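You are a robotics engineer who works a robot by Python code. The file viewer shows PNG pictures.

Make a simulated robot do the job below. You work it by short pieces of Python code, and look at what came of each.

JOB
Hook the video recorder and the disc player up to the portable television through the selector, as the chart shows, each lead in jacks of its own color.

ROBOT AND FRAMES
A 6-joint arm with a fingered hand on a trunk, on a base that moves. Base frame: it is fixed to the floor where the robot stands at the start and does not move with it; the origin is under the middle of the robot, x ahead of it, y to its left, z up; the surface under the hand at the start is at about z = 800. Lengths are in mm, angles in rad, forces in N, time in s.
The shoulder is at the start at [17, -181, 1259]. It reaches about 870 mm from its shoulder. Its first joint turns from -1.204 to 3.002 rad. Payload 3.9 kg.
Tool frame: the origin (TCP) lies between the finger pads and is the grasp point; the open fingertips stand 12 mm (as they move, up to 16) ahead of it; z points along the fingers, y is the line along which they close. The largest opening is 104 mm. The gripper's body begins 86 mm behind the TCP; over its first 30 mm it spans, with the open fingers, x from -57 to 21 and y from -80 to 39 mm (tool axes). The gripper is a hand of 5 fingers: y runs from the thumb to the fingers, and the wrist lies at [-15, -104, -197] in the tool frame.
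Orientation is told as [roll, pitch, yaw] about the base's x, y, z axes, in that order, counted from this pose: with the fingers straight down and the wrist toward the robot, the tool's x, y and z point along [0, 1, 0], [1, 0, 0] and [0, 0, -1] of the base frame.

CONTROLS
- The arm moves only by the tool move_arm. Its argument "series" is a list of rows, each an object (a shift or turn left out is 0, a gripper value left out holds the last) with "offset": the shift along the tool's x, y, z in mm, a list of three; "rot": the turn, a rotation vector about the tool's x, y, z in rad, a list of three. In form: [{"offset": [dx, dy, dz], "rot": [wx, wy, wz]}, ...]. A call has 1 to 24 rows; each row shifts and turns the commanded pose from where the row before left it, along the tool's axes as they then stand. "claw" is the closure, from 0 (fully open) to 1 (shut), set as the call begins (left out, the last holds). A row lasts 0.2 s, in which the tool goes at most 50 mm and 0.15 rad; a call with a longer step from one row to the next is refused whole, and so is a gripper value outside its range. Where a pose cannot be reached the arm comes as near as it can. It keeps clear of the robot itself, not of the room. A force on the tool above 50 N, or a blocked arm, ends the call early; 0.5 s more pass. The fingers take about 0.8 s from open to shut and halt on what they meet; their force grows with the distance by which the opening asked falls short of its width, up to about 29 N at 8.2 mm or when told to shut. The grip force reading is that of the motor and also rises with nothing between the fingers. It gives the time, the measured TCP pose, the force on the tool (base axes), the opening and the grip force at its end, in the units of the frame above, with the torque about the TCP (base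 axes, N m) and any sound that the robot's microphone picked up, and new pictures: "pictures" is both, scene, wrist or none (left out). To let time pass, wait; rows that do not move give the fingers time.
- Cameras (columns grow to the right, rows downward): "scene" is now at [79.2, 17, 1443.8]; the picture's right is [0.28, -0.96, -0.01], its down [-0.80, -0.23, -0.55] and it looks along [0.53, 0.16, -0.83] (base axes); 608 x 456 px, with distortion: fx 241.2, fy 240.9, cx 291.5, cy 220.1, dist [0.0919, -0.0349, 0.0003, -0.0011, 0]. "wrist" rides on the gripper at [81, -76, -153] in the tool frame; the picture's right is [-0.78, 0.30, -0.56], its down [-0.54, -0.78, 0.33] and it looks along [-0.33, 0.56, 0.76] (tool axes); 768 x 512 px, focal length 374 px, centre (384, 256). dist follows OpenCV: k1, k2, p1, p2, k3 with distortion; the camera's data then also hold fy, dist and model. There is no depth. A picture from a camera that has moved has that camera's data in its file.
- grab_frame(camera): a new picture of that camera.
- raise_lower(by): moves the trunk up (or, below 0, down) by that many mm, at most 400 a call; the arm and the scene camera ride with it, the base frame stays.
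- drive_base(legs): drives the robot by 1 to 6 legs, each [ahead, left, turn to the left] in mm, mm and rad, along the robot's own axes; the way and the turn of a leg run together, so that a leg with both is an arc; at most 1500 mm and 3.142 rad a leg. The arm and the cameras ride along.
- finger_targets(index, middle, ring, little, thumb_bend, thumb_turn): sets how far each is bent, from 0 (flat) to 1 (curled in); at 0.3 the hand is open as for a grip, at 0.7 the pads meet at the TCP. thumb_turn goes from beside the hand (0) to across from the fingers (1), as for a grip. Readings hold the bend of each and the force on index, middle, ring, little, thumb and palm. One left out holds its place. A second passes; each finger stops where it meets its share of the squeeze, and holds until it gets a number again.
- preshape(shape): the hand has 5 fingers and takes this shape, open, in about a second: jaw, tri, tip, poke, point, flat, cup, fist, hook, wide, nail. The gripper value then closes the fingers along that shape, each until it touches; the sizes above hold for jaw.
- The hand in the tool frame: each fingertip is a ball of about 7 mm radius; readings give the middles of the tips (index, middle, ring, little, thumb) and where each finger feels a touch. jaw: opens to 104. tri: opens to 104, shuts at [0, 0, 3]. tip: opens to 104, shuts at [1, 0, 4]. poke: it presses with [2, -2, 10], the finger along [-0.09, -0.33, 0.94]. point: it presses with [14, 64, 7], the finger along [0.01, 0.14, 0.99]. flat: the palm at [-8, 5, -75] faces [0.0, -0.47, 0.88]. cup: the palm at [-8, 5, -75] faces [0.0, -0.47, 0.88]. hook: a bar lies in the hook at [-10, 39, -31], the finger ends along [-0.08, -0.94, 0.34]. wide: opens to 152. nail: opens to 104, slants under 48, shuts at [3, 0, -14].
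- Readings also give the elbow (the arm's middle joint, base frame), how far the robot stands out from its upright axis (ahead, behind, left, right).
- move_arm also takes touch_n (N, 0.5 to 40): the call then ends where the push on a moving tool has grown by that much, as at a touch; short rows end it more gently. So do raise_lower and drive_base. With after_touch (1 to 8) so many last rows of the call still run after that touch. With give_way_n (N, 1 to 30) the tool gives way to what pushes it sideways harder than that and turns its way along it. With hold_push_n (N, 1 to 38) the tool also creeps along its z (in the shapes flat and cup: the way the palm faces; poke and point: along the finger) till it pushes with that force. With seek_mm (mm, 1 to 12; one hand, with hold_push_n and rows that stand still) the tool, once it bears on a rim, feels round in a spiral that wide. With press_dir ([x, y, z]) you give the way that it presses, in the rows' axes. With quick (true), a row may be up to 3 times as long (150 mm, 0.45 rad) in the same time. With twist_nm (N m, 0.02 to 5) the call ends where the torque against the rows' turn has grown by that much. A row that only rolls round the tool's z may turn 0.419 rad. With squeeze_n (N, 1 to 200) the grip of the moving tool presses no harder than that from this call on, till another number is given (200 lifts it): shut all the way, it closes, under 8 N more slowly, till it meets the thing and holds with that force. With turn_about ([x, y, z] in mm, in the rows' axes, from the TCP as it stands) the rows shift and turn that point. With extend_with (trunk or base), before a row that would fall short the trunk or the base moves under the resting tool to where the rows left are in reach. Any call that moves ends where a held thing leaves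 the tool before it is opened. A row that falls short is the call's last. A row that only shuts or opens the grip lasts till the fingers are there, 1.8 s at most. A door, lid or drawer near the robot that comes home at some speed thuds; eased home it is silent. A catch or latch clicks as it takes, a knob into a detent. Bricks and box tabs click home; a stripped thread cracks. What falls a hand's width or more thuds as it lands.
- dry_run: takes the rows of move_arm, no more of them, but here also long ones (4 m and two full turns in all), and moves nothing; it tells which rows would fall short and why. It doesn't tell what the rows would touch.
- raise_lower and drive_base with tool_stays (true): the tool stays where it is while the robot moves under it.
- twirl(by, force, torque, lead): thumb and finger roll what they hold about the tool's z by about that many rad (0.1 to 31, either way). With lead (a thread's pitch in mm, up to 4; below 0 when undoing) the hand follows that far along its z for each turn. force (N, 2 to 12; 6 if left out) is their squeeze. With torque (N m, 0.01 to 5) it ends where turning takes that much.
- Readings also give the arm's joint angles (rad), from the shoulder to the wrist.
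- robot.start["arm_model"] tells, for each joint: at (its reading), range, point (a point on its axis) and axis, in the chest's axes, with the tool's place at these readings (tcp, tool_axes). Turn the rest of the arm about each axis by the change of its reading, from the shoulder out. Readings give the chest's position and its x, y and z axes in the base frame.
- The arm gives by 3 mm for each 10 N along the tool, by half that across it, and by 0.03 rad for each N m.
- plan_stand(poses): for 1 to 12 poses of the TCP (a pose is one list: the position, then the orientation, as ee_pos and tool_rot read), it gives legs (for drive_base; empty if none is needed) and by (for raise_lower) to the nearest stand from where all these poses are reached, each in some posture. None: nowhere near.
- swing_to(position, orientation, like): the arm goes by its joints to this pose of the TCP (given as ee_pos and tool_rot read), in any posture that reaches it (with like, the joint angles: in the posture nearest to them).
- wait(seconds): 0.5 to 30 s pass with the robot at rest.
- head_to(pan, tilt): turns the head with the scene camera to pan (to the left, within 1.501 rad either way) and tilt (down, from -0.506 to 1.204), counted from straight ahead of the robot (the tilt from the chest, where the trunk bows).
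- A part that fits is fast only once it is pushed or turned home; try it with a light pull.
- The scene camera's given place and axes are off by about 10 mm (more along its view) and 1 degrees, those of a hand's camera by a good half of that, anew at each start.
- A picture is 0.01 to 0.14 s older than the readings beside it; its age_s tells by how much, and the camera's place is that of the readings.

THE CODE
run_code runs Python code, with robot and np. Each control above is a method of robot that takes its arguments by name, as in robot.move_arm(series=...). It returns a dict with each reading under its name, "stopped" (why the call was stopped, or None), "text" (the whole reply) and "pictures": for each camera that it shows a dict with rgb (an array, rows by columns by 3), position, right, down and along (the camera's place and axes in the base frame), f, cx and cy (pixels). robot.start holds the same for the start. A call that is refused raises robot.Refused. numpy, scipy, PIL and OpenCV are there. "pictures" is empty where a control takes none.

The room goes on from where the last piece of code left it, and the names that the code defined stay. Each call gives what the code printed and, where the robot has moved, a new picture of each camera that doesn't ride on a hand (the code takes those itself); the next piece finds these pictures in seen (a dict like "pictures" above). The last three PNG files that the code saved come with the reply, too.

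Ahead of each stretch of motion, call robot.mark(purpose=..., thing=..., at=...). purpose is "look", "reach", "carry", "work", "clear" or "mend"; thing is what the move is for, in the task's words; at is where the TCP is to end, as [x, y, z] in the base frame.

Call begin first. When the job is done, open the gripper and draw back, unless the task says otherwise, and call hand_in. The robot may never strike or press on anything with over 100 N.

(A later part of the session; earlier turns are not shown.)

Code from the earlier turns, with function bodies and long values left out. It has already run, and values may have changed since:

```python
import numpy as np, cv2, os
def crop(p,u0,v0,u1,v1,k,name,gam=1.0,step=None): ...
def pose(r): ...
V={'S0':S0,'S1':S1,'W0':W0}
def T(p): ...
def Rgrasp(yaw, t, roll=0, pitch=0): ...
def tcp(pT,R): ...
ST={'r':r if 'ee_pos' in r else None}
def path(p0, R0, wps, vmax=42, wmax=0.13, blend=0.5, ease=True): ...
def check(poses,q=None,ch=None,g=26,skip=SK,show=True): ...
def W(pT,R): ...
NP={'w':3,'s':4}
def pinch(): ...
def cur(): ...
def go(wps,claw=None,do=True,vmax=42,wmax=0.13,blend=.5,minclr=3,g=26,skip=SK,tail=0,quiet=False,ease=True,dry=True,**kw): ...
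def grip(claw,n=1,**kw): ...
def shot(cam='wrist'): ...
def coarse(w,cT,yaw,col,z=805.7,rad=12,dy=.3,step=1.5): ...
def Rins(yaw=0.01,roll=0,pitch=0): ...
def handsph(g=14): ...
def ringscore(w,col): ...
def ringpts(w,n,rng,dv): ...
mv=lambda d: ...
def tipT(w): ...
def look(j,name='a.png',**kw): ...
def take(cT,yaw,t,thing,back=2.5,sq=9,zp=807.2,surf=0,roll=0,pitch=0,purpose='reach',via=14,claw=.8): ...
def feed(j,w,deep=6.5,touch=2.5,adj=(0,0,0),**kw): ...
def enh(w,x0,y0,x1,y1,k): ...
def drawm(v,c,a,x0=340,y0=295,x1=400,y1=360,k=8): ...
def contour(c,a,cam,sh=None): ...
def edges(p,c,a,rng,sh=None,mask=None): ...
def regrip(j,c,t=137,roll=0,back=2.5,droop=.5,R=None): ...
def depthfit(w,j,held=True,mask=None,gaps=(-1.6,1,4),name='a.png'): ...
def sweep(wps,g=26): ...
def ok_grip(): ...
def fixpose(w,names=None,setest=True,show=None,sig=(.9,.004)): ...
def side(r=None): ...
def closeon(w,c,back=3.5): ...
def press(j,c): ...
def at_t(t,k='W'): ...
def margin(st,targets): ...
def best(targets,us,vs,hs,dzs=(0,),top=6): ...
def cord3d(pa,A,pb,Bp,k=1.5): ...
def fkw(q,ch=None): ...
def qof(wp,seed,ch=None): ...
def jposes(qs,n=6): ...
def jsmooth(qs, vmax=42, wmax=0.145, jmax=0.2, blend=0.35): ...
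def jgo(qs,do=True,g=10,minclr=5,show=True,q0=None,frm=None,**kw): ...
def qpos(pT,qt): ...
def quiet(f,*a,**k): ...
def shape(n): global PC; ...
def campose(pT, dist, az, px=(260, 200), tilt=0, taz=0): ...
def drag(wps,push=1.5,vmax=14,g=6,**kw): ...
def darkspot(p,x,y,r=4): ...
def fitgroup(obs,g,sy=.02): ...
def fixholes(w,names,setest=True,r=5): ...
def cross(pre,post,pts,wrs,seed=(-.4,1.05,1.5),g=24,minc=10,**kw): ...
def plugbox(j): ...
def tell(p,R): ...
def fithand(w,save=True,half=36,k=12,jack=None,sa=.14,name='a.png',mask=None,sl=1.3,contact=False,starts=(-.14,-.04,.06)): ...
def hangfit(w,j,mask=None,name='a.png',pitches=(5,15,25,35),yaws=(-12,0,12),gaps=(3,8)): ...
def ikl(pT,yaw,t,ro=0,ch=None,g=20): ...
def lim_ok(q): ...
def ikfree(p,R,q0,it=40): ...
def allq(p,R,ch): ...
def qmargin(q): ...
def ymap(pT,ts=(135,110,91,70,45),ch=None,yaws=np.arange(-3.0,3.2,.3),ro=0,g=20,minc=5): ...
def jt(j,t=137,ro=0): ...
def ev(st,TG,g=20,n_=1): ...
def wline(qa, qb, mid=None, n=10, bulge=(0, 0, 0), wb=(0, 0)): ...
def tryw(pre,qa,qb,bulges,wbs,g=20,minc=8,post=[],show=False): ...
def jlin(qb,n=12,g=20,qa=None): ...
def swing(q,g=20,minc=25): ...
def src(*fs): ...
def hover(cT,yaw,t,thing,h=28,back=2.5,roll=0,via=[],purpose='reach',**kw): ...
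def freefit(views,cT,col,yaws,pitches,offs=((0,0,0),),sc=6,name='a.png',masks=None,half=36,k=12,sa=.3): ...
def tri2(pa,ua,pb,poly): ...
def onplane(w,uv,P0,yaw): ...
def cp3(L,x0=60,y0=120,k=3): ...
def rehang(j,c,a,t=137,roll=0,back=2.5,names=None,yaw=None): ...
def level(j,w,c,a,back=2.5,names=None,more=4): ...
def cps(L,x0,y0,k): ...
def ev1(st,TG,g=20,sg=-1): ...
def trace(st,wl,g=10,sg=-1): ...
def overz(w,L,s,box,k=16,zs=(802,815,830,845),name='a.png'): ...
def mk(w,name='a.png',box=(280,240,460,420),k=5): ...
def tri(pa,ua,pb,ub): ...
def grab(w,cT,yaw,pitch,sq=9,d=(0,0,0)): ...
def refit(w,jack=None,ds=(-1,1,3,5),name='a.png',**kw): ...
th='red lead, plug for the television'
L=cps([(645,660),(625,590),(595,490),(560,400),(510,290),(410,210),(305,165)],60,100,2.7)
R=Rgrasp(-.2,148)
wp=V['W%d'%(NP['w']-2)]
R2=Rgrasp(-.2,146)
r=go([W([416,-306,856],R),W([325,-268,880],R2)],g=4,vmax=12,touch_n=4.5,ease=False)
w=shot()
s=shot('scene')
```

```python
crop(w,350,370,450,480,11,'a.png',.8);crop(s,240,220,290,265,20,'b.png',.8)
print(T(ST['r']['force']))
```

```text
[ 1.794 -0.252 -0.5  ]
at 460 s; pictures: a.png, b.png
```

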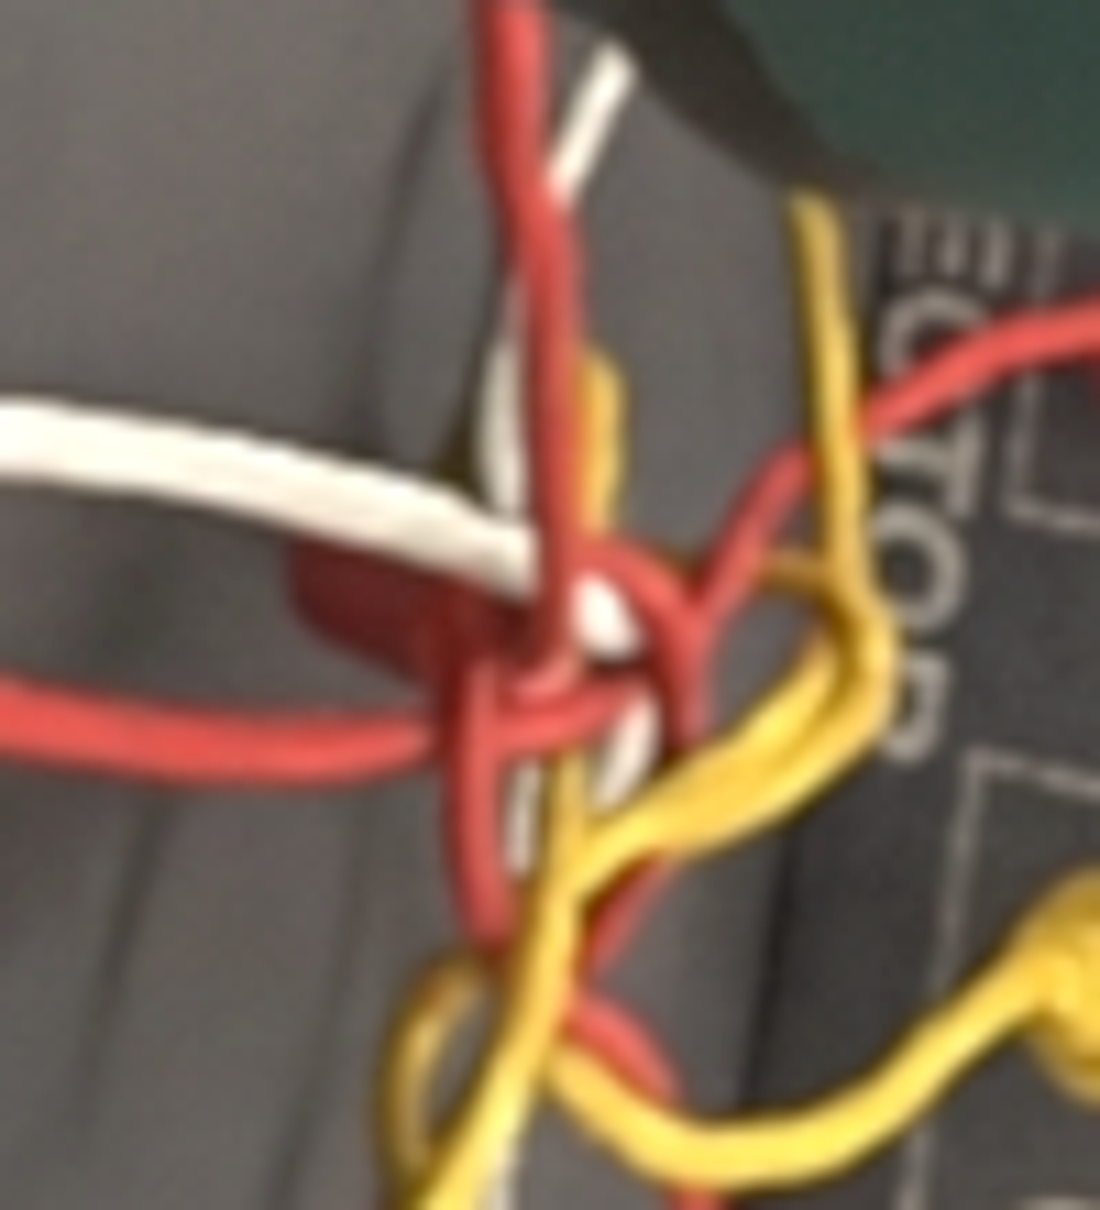

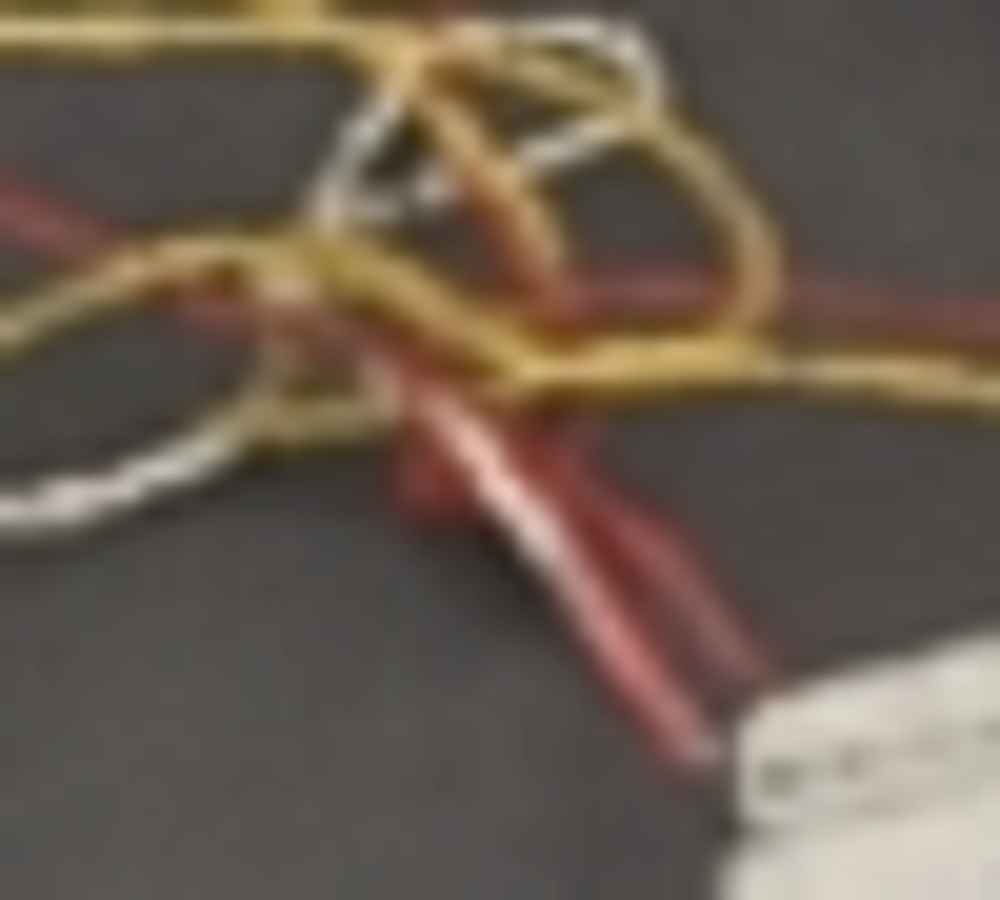

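```python
ring=np.array([472,-322,830.]);print(np.linalg.norm(pinch()-ring))
R3=Rgrasp(-.2,140)
wps=[W([350,-290,945],R2),W([405,-318,1003],R3)]
for p in([350,-290,945],[405,-318,1003]):print(np.linalg.norm(np.array(p)-ring))
go(wps,do=False,g=4,vmax=12)
```

```text
164.44266909462812
170.6839183988931
185.5640051303054
rows 15 ik err 95.7 jump 0.32 q end [-0.42  1.73  0.    2.36  1.35 -0.22 -0.87] [(133.0, 'palm', 'table', 0), (184.0, 'curl', 'rec', 0), (186.0, 'thb', 'disc', 9), (190.0, 'curl', 'chart', 0)]
would fall short: row 4, 5, 6, 7, 8, 9, 10, 11, 12, 13 (row 4: the arm can't take that pose from this posture; short by 10.0 mm and 0.0 rad; the last pose is in reach with the trunk moved by 50.0 mm; with extend_with the robot looks for a place from which the rows are in reach)
at 460 s; pictures: scene
```

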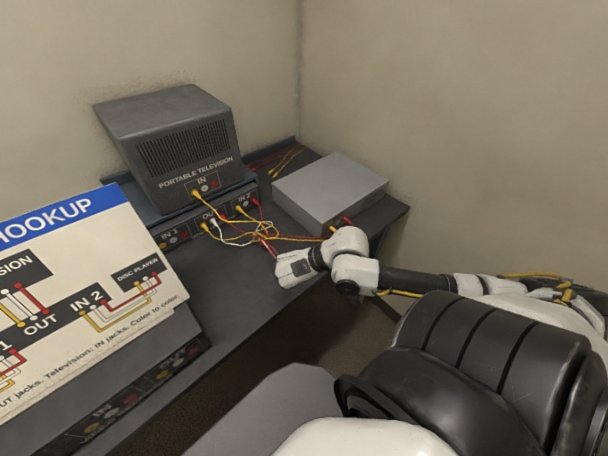

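```python
p0,R0=cur()
for yw in (0,.2,.4):
  for t in (146,155,165):
    Ra=Rgrasp((yw-.2)/2+.1,(t+146)/2);Rb=Rgrasp(yw,t)
    ps=path(p0,R0,[W([355,-290,948],Ra),W([425,-318,1008],Rb)],vmax=12);print(yw,t,end=' ');check(ps,g=4)
```

```text
0 146 rows 16 ik err 57.3 jump 1.55 q end [ 0.05  1.23  0.    2.15  1.65 -1.   -1.3 ] [(133.0, 'palm', 'table', 0), (184.0, 'curl', 'rec', 0), (185.0, 'thb', 'disc', 7), (190.0, 'curl', 'chart', 0)]
0 155 rows 16 ik err 26.9 jump 0.56 q end [ 0.26  1.    0.    2.06  1.58 -1.39 -1.2 ] [(133.0, 'palm', 'table', 0), (184.0, 'curl', 'rec', 0), (185.0, 'thb', 'disc', 7), (190.0, 'curl', 'chart', 0)]
0 165 rows 17 ik err 68.9 jump 0.26 q end [-0.45  2.23  0.    2.22  1.84 -0.14 -0.89] [(133.0, 'palm', 'table', 0), (184.0, 'curl', 'rec', 0), (185.0, 'thb', 'disc', 8), (190.0, 'curl', 'chart', 0)]
0.2 146 rows 16 ik err 43.0 jump 1.53 q end [ 0.19  1.12  0.    2.03  1.77 -1.25 -1.54] [(133.0, 'palm', 'table', 0), (182.0, 'thb', 'disc', 7), (184.0, 'curl', 'rec', 0), (190.0, 'curl', 'chart', 0)]
0.2 155 rows 16 ik err 14.4 jump 0.55 q end [ 0.36  0.93  0.    1.96  1.66 -1.58 -1.4 ] [(133.0, 'palm', 'table', 0), (183.0, 'thb', 'disc', 6), (184.0, 'curl', 'rec', 0), (190.0, 'curl', 'chart', 0)]
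0.2 165 rows 17 ik err 9.1 jump 0.63 q end [ 0.51  0.76  0.    1.85  1.57 -1.88 -1.29] [(133.0, 'palm', 'table', 0), (184.0, 'curl', 'rec', 0), (184.0, 'thb', 'disc', 6), (190.0, 'curl', 'chart', 0)]
0.4 146 rows 16 ik err 24.3 jump 1.04 q end [ 0.32  0.99  0.    1.91  1.81 -1.52 -1.71] [(133.0, 'palm', 'table', 0), (179.0, 'thb', 'disc', 7), (184.0, 'curl', 'rec', 0), (190.0, 'curl', 'chart', 0)]
0.4 155 rows 16 ik err 20.5 jump 0.29 q end [ 0.46  0.84  0.    1.85  1.69 -1.79 -1.57] [(133.0, 'palm', 'table', 0), (181.0, 'thb', 'disc', 6), (184.0, 'curl', 'rec', 0), (190.0, 'curl', 'chart', 0)]
0.4 165 rows 17 ik err 123.8 jump 0.35 q end [-0.43  2.3   0.    2.23  1.77 -0.16 -1.11] [(133.0, 'palm', 'table', 0), (182.0, 'thb', 'disc', 6), (184.0, 'curl', 'rec', 0), (190.0, 'curl', 'chart', 0)]
at 460 s; pictures: none, as the robot has not moved
```

```python
for a,b,c in [((.1,152),(.2,156),(.2,156)),((.15,150),(.25,155),(.25,155)),((.05,152),(.15,158),(.15,158))]:
    wps=[W([350,-262,918],Rgrasp(*a)),W([388,-280,975],Rgrasp(*b)),W([435,-312,1008],Rgrasp(*c))]
    go(wps,do=False,g=4,vmax=12)
for p in([350,-262,918],[388,-280,975],[435,-312,1008]):print(np.linalg.norm(np.array(p)-ring))
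```

```text
rows 17 ik err 0.0 jump 0.17 q end [ 0.42  0.84  0.    1.93  1.6  -1.67 -1.38] [(133.0, 'palm', 'table', 0), (181.0, 'curl', 'rec', 0), (183.0, 'curl', 'chart', 3), (196.0, 'thb', 'disc', 6)]
every row is in reach
rows 17 ik err 0.0 jump 0.2 q end [ 0.43  0.84  0.    1.91  1.62 -1.69 -1.44] [(133.0, 'palm', 'table', 0), (181.0, 'curl', 'rec', 0), (185.0, 'curl', 'chart', 2), (195.0, 'thb', 'disc', 6)]
every row is in reach
rows 17 ik err 0.0 jump 0.15 q end [ 0.43  0.82  0.    1.93  1.57 -1.69 -1.31] [(133.0, 'palm', 'table', 0), (181.0, 'curl', 'rec', 0), (183.0, 'curl', 'chart', 3), (197.0, 'thb', 'disc', 6)]
every row is in reach
161.95060975494968
172.75705484870943
182.07965289949342
at 460 s; pictures: scene
```

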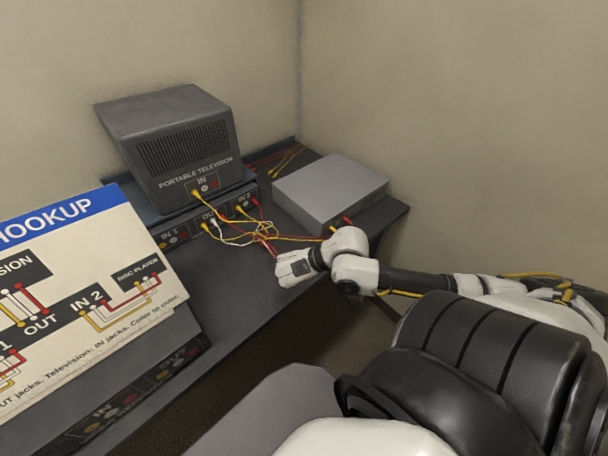

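```python
wps=[W([350,-262,918],Rgrasp(.05,152)),W([388,-280,975],Rgrasp(.15,158)),W([438,-312,1016],Rgrasp(.15,158))]
robot.mark(purpose='work',thing=th+', draw it out of the crossing cords',at=wps[-1][0].tolist())
r=go(wps,g=4,vmax=12,touch_n=4,ease=False)
print(r['stopped']);ST['est']=pose(ST['r'])
w=shot();s=shot('scene');crop(w,100,150,520,512,2.8,'a.png',.8);crop(s,190,160,340,300,7,'b.png',.8)
```

```text
rows 16 ik err 0.0 jump 0.16 q end [ 0.46  0.82  0.    1.92  1.57 -1.71 -1.3 ] [(138.0, 'palm', 'table', 0), (181.0, 'curl', 'rec', 0), (183.0, 'curl', 'chart', 2), (198.0, 'thb', 'disc', 6)]
t 467.5 | pinch [ 438.  -310.7 1014.5] F [-0.6  0.1 -0.1] gap 0.0 grip 11.9 ff [0.0, 0.0, 0.0, 0.0, 0.0, 0.0] q [ 0.46  0.81  1.94  1.57 -1.71 -1.29]
None
at 468 s; pictures: scene, a.png, b.png
```

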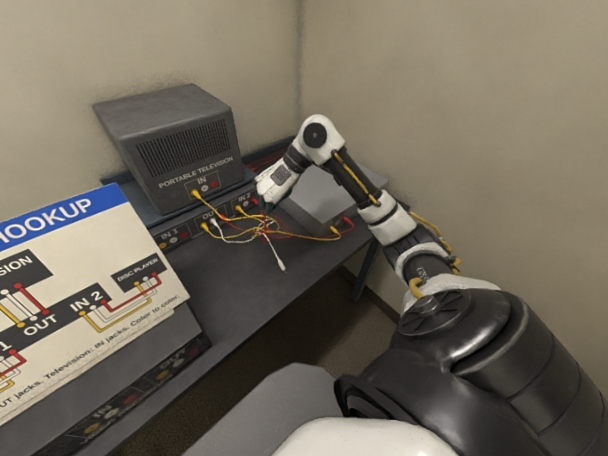

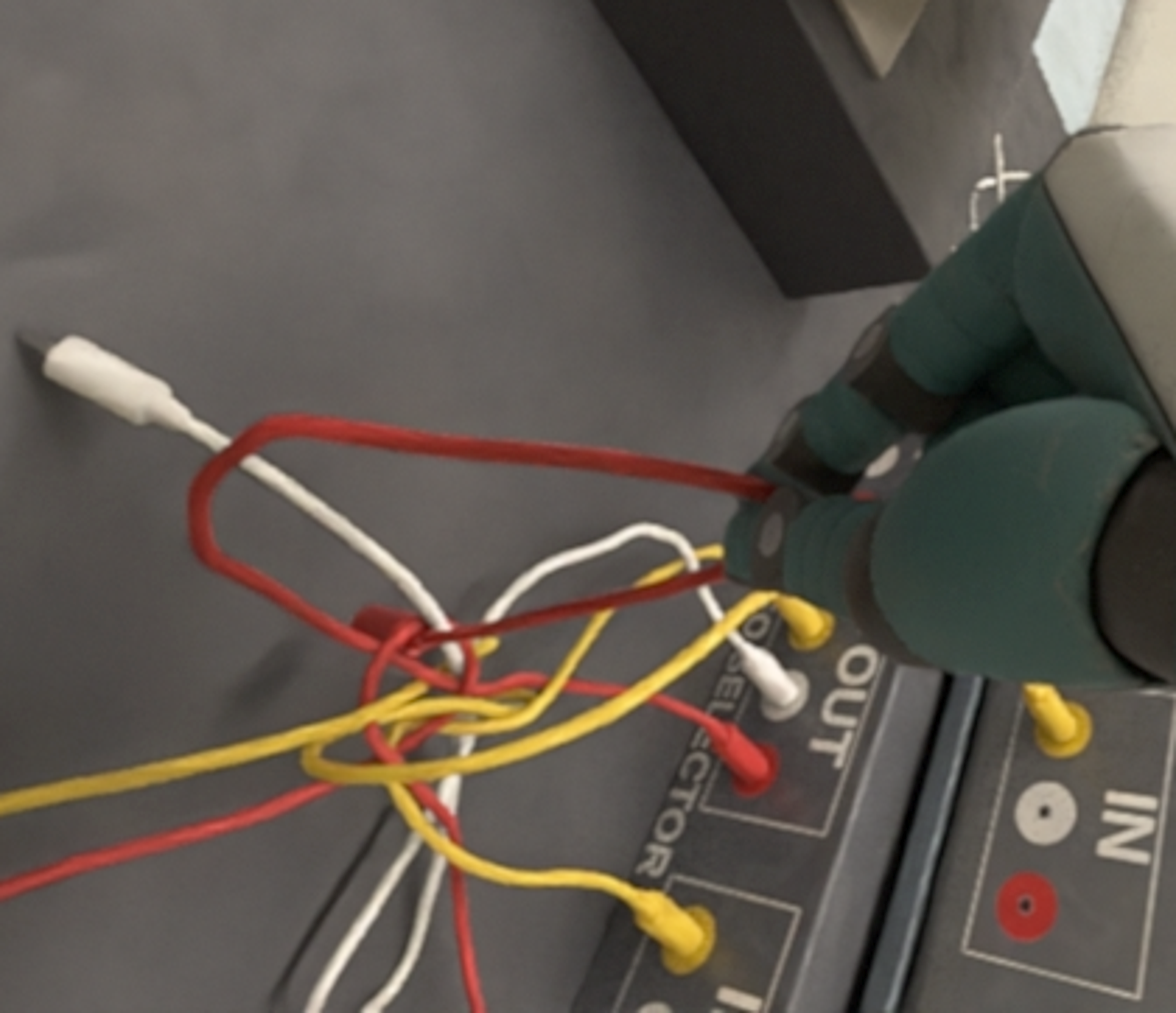

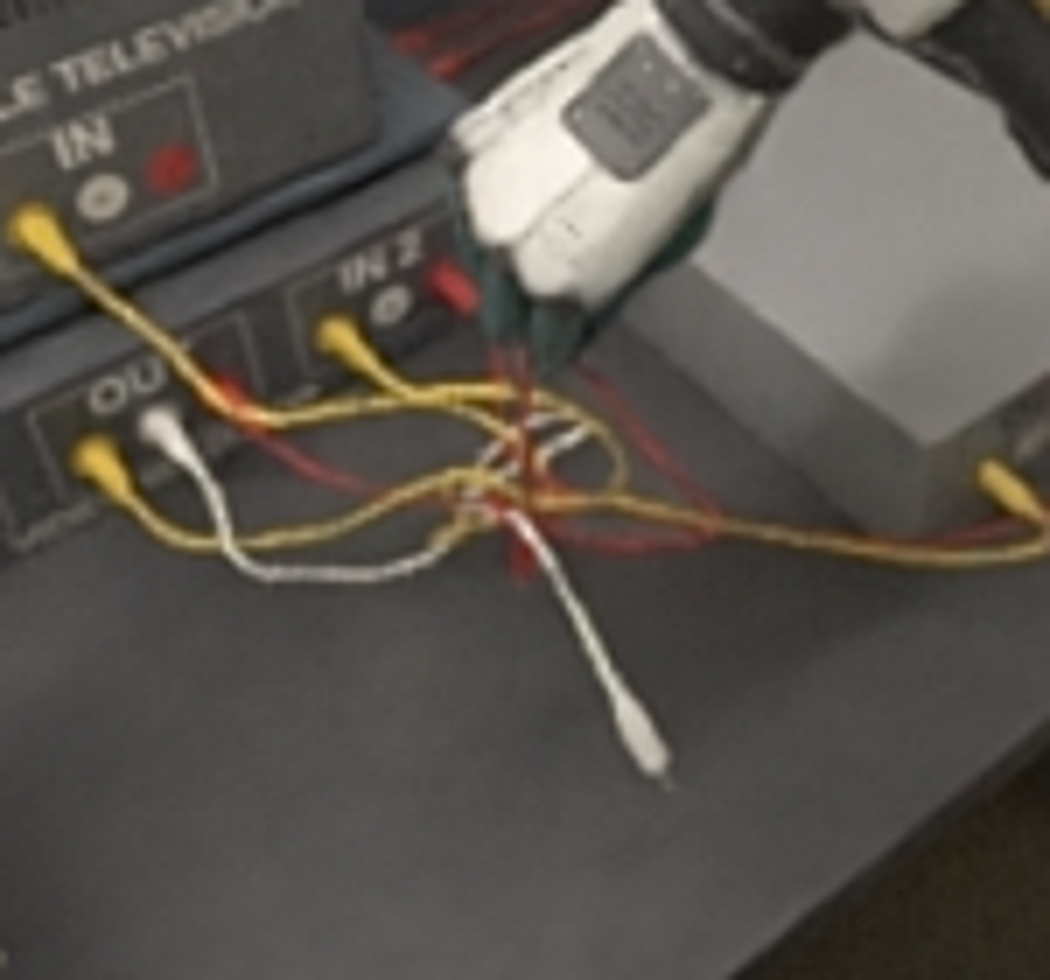

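```python
crop(w,200,350,310,450,10,'a.png',.8);crop(s,240,210,295,255,20,'b.png',.8)
print(tri(w,cps([(430,638)],100,150,2.8)[0],s,cps([(523,505)],190,160,7)[0]))
```

```text
tri gap 5.6
[ 482.803 -320.048  874.639]
at 468 s; pictures: a.png, b.png
```

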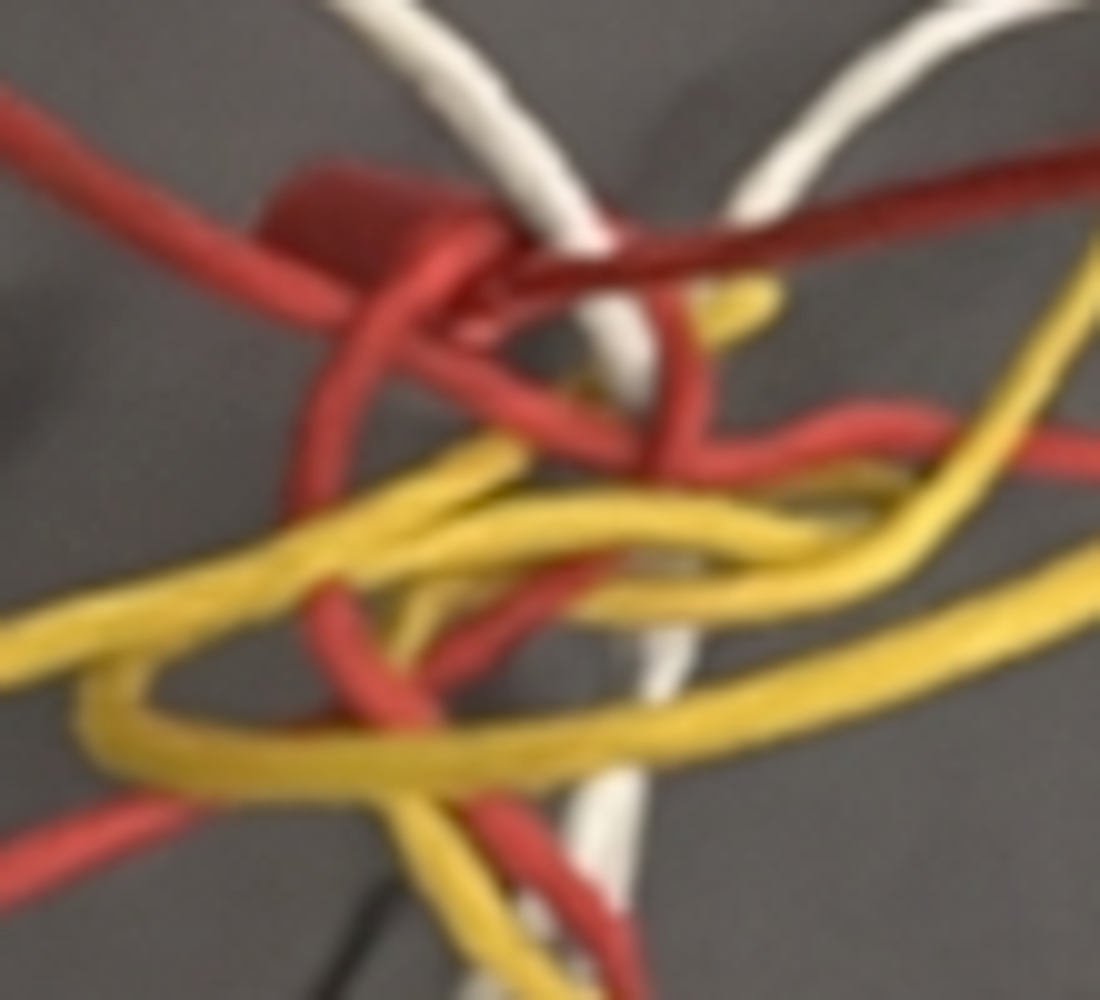

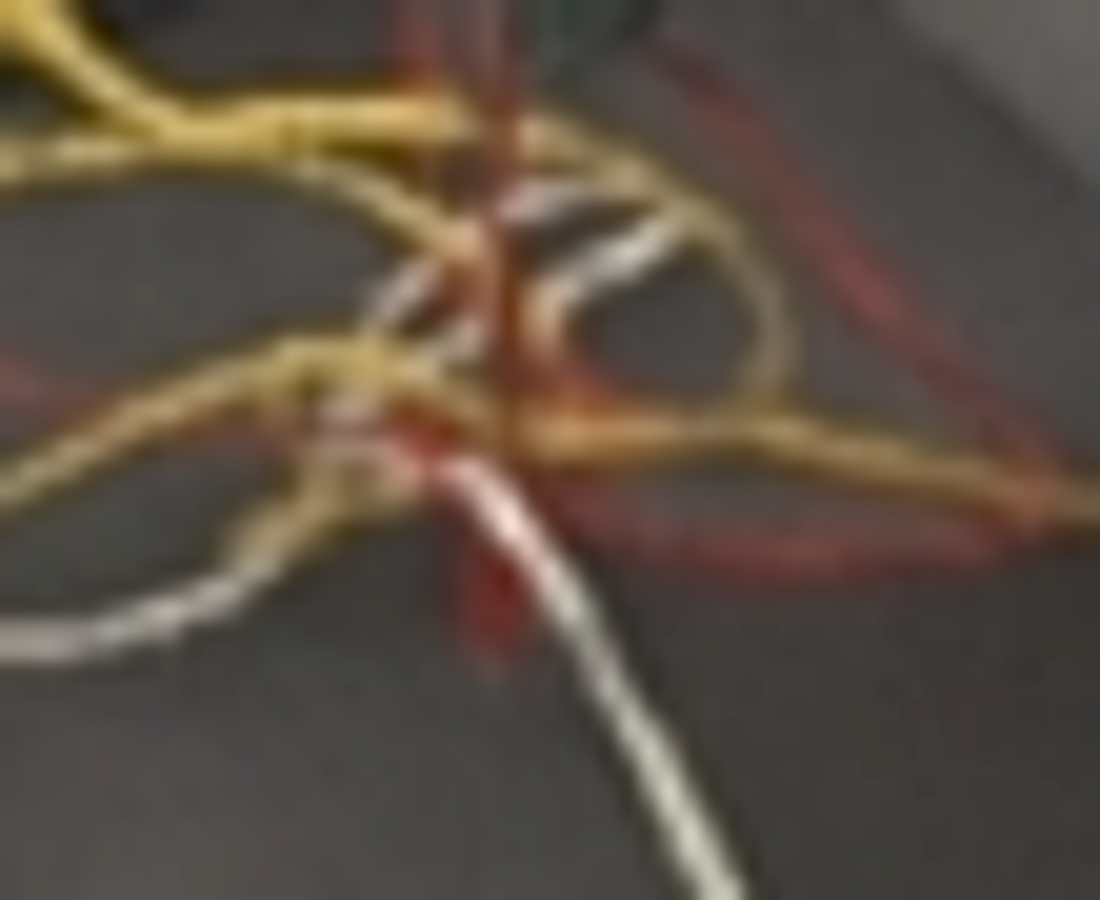

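```python
Rr=Rgrasp(.15,156)
wps=[W([490,-335,1022],Rr),W([535,-345,1028],Rr)]
robot.mark(purpose='work',thing=th+', draw it out of the crossing cords',at=wps[-1][0].tolist())
r=go(wps,g=4,vmax=12,touch_n=4,ease=False)
print(r['stopped']);ST['est']=pose(ST['r'])
w=shot();s=shot('scene');crop(w,0,150,420,512,2.8,'a.png',.8);crop(s,190,160,340,300,7,'b.png',.8)
```

```text
rows 9 ik err 0.0 jump 0.07 q end [ 0.82  0.57  0.    1.44  1.28 -1.9  -1.57] [(142.0, 'curl', 'tv', 8), (183.0, 'curl', 'p_tvY', 8), (190.0, 'thb', 'disc', 6), (219.0, 'curl', 'chart', 0)]
t 472.3 | pinch [ 534.9 -346.4 1027.9] F [ 0.2 -0.7  0.4] gap 0.0 grip 12.2 ff [0.0, 0.0, 0.0, 0.0, 0.0, 0.1] q [ 0.82  0.56  1.46  1.28 -1.91 -1.56]
None
at 472 s; pictures: scene, a.png, b.png
```

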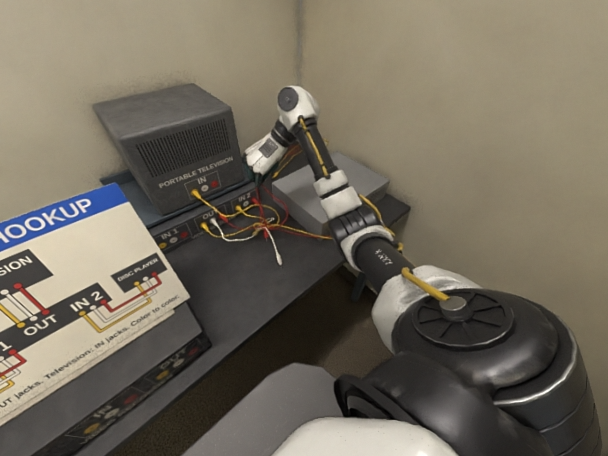

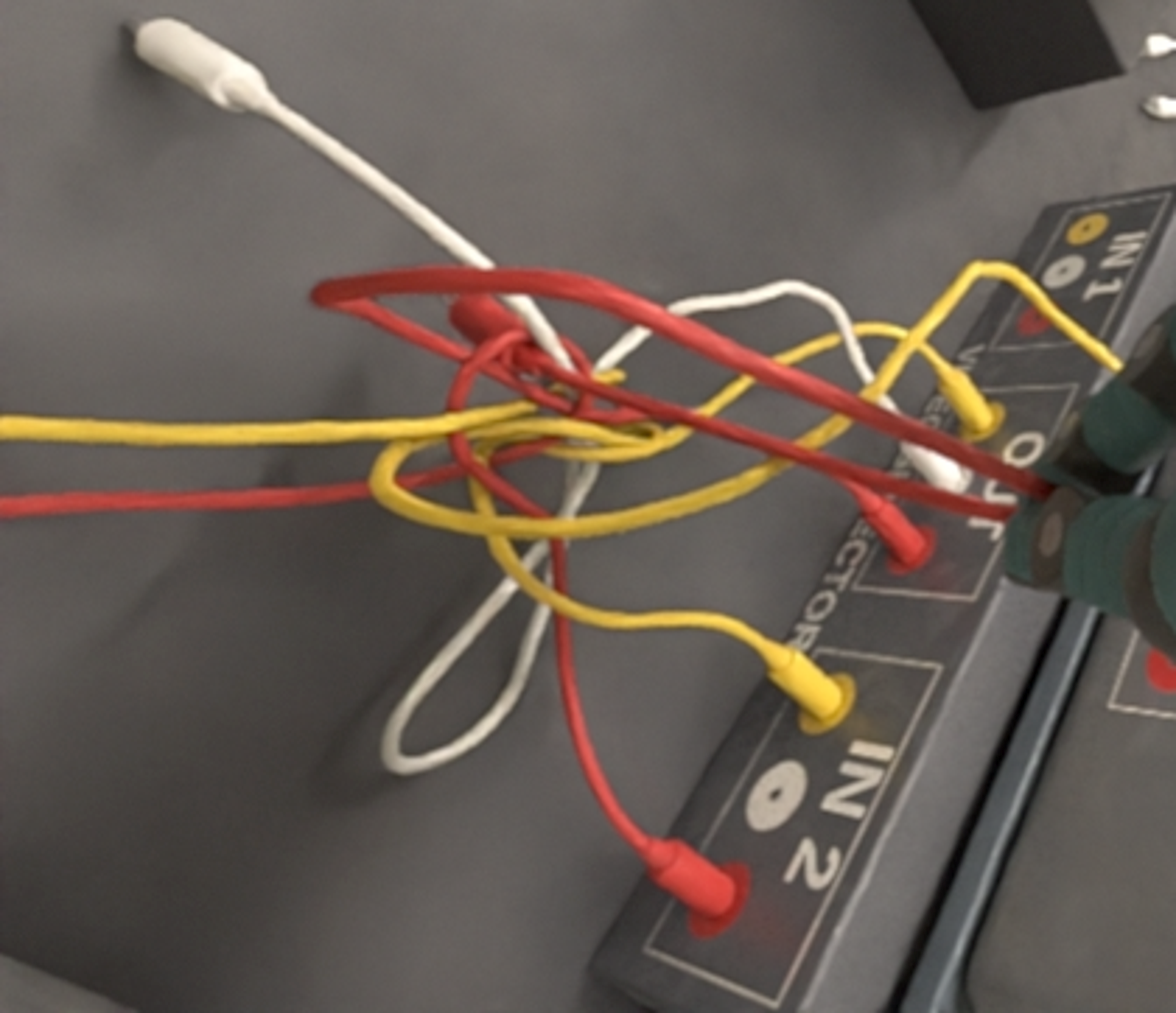

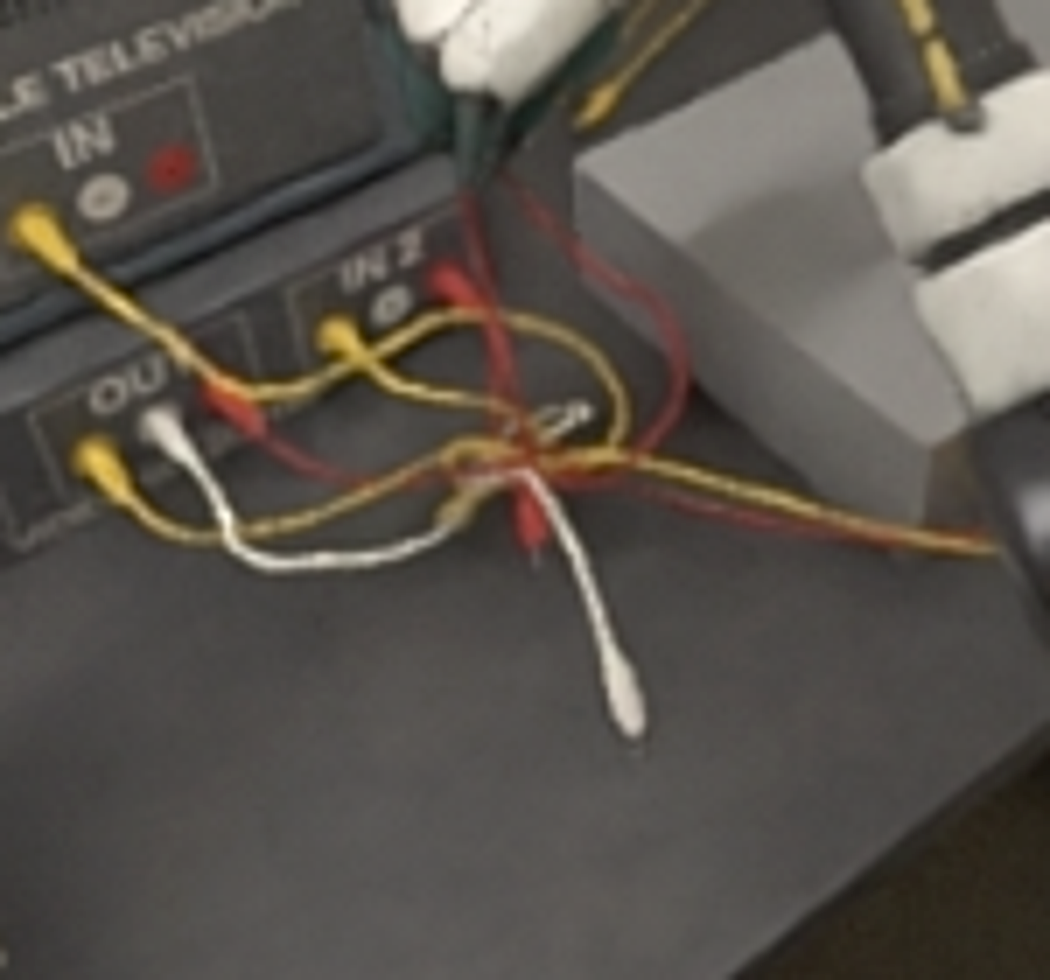

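```python
crop(w,135,240,245,340,10,'a.png',.7);crop(s,240,205,295,250,20,'b.png',.8)
print(tri(w,cps([(530,358)],0,150,2.8)[0],s,cps([(527,468)],190,160,7)[0]))
```

```text
tri gap 3.2
[ 498.571 -332.605  881.201]
at 472 s; pictures: a.png, b.png
```

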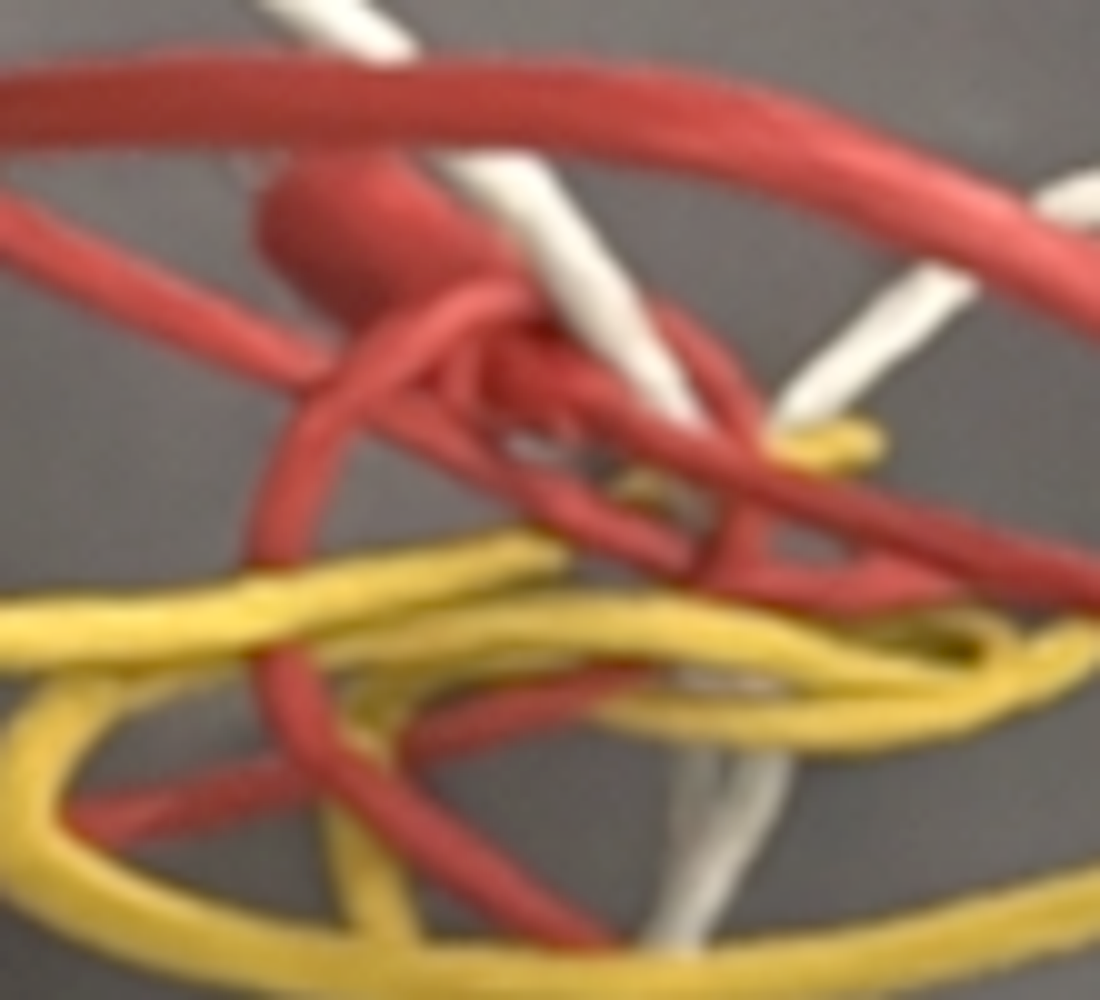

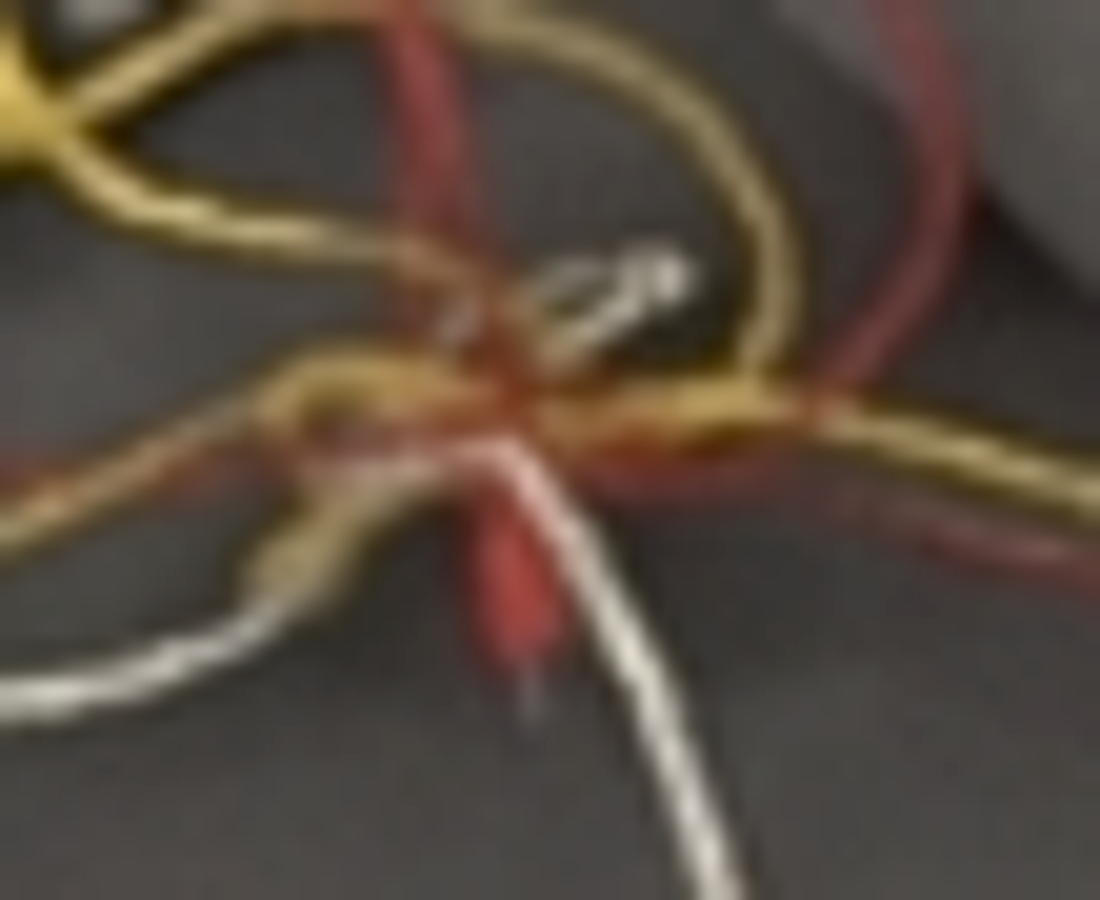

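```python
print(pinch())
wps=[W([545,-365,1095],Rr)]
robot.mark(purpose='work',thing=th+', draw it out of the crossing cords',at=wps[-1][0].tolist())
r=go(wps,g=4,vmax=10,touch_n=4,ease=False)
print(r['stopped']);ST['est']=pose(ST['r'])
w=shot();s=shot('scene');crop(w,0,150,420,512,2.8,'a.png',.8);crop(s,190,140,340,280,7,'b.png',.8)
```

```text
[ 534.931 -346.388 1027.944]
rows 8 ik err 3.0 jump 0.03 q end [ 1.01  0.57  0.    1.32  1.28 -2.01 -1.55] [(132.0, 'curl', 'tv', 7), (189.0, 'curl', 'p_tvY', 0), (194.0, 'thb', 'disc', 0)]
Traceback (most recent call last):
  File "code289", line 5, in <module>
    r=go(wps,g=4,vmax=10,touch_n=4,ease=False)
  File "code43", line 23, in go
    assert e<3 and c>=minclr,('plan fails',e,c)
           ^^^^^^^^^^^^^^^^^
AssertionError: ('plan fails', np.float64(3.0447839781320187), 132.0)
at 472 s; pictures: none, as the robot has not moved
```

```python
Rr=Rgrasp(.05,147)
wps=[W([545,-365,1095],Rr)]
robot.mark(purpose='work',thing=th+', draw it out of the crossing cords',at=wps[-1][0].tolist())
r=go(wps,g=4,vmax=10,touch_n=4,ease=False)
print(r['stopped']);ST['est']=pose(ST['r'])
w=shot();s=shot('scene');crop(w,0,150,420,512,2.8,'a.png',.8);crop(s,190,140,340,280,7,'b.png',.8)
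```

```text
rows 7 ik err 0.0 jump 0.03 q end [ 0.83  0.68  0.    1.55  1.37 -1.78 -1.48] [(141.0, 'curl', 'tv', 1), (189.0, 'curl', 'p_tvY', 0), (195.0, 'thb', 'disc', 0)]
t 476.2 | pinch [ 545.1 -363.5 1096. ] F [-0.2  0.3 -2.6] gap 0.0 grip 11.8 ff [0.0, 0.0, 0.0, 0.0, 0.1, 0.0] q [ 0.83  0.67  1.58  1.36 -1.79 -1.45]
None
at 477 s; pictures: scene, a.png, b.png
```

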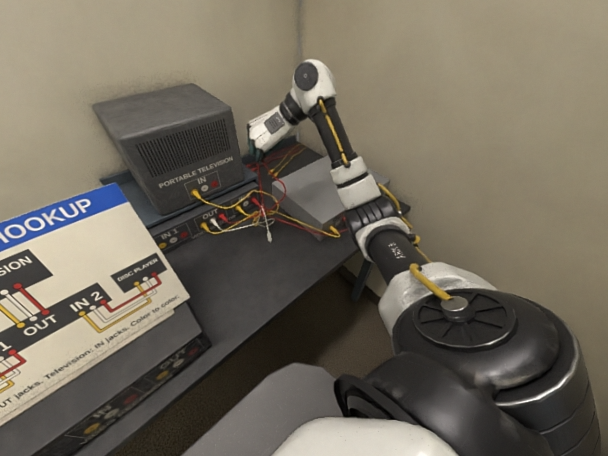

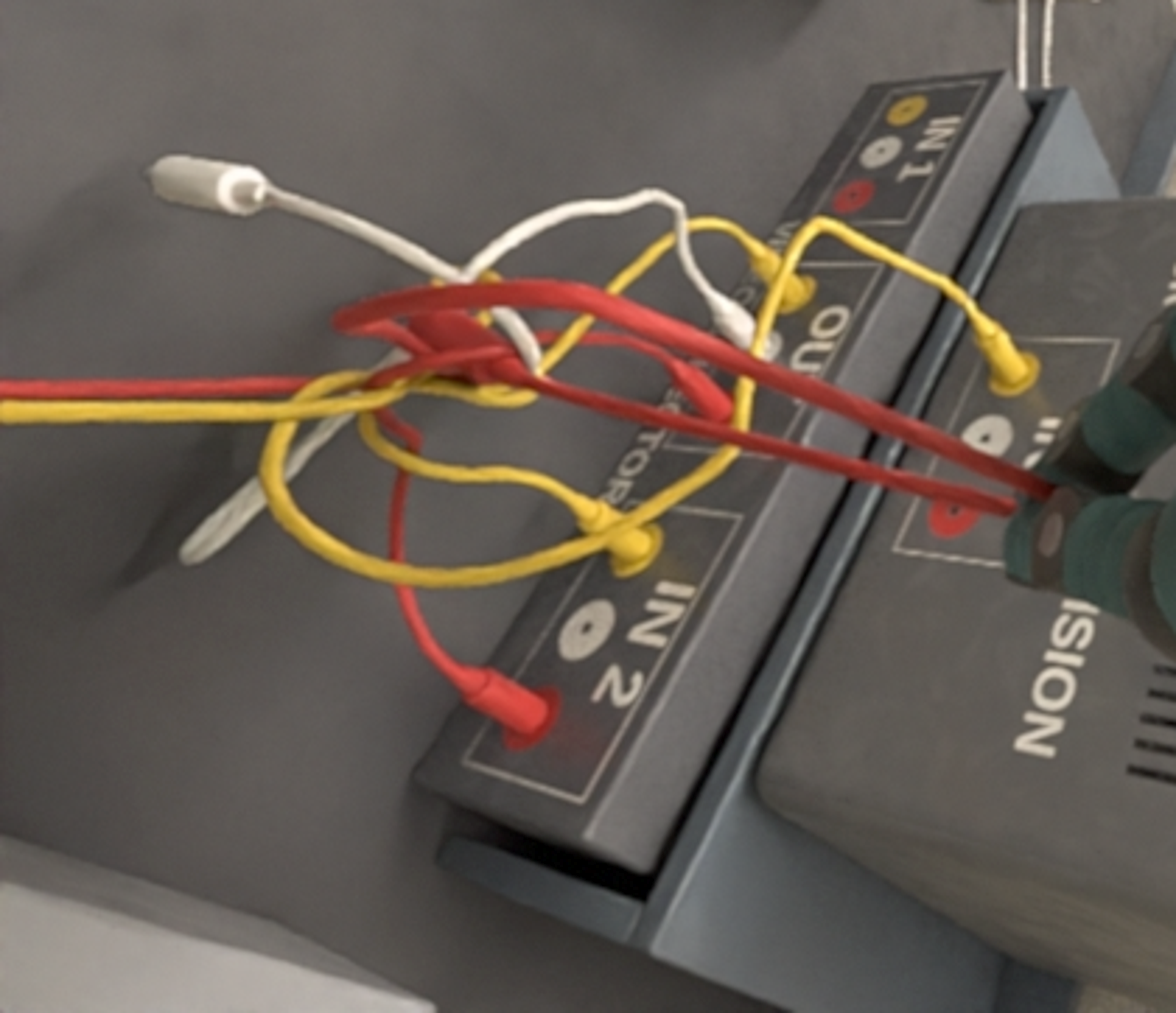

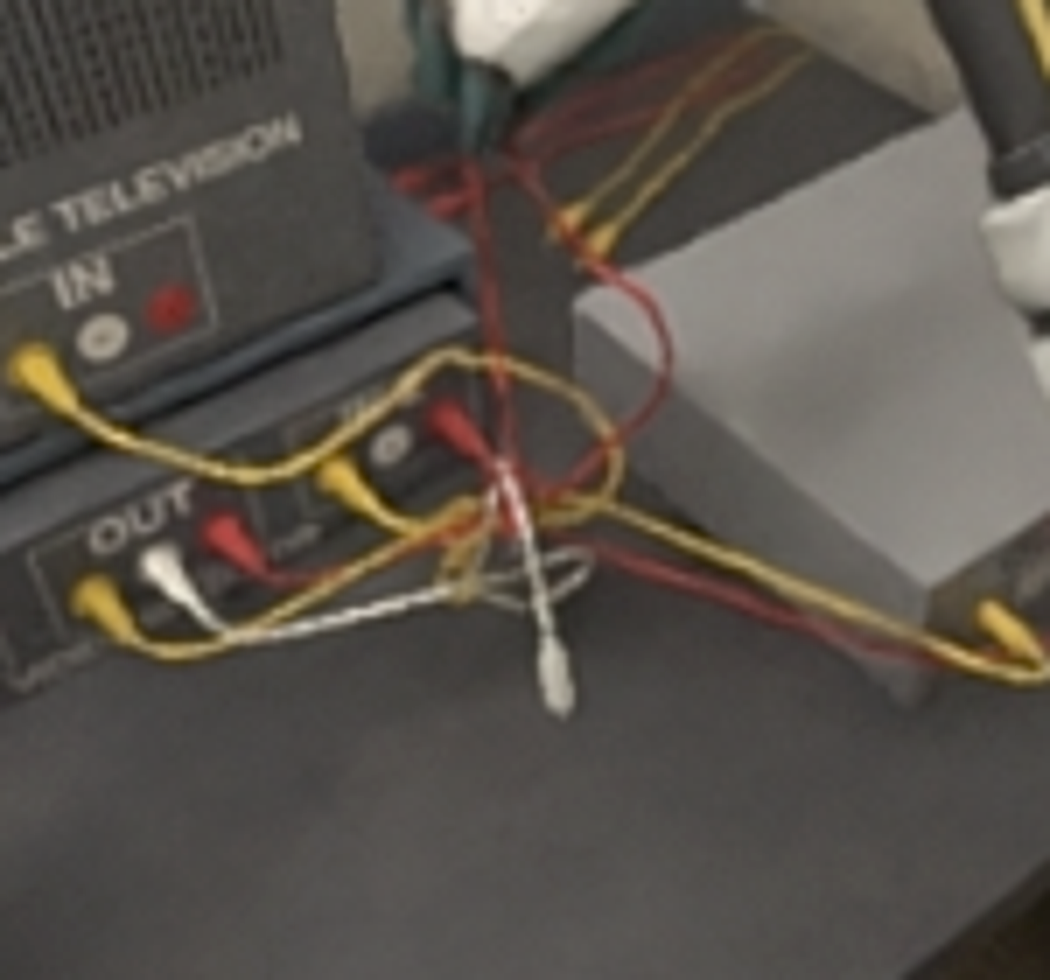

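```python
crop(w,110,230,220,320,10,'a.png',.7);crop(s,240,190,290,235,20,'b.png',.8)
print(tri(w,cps([(510,368)],0,150,2.8)[0],s,cps([(507,468)],190,140,7)[0]))
```

```text
tri gap 0.4
[ 530.643 -346.993  940.004]
at 477 s; pictures: a.png, b.png
```

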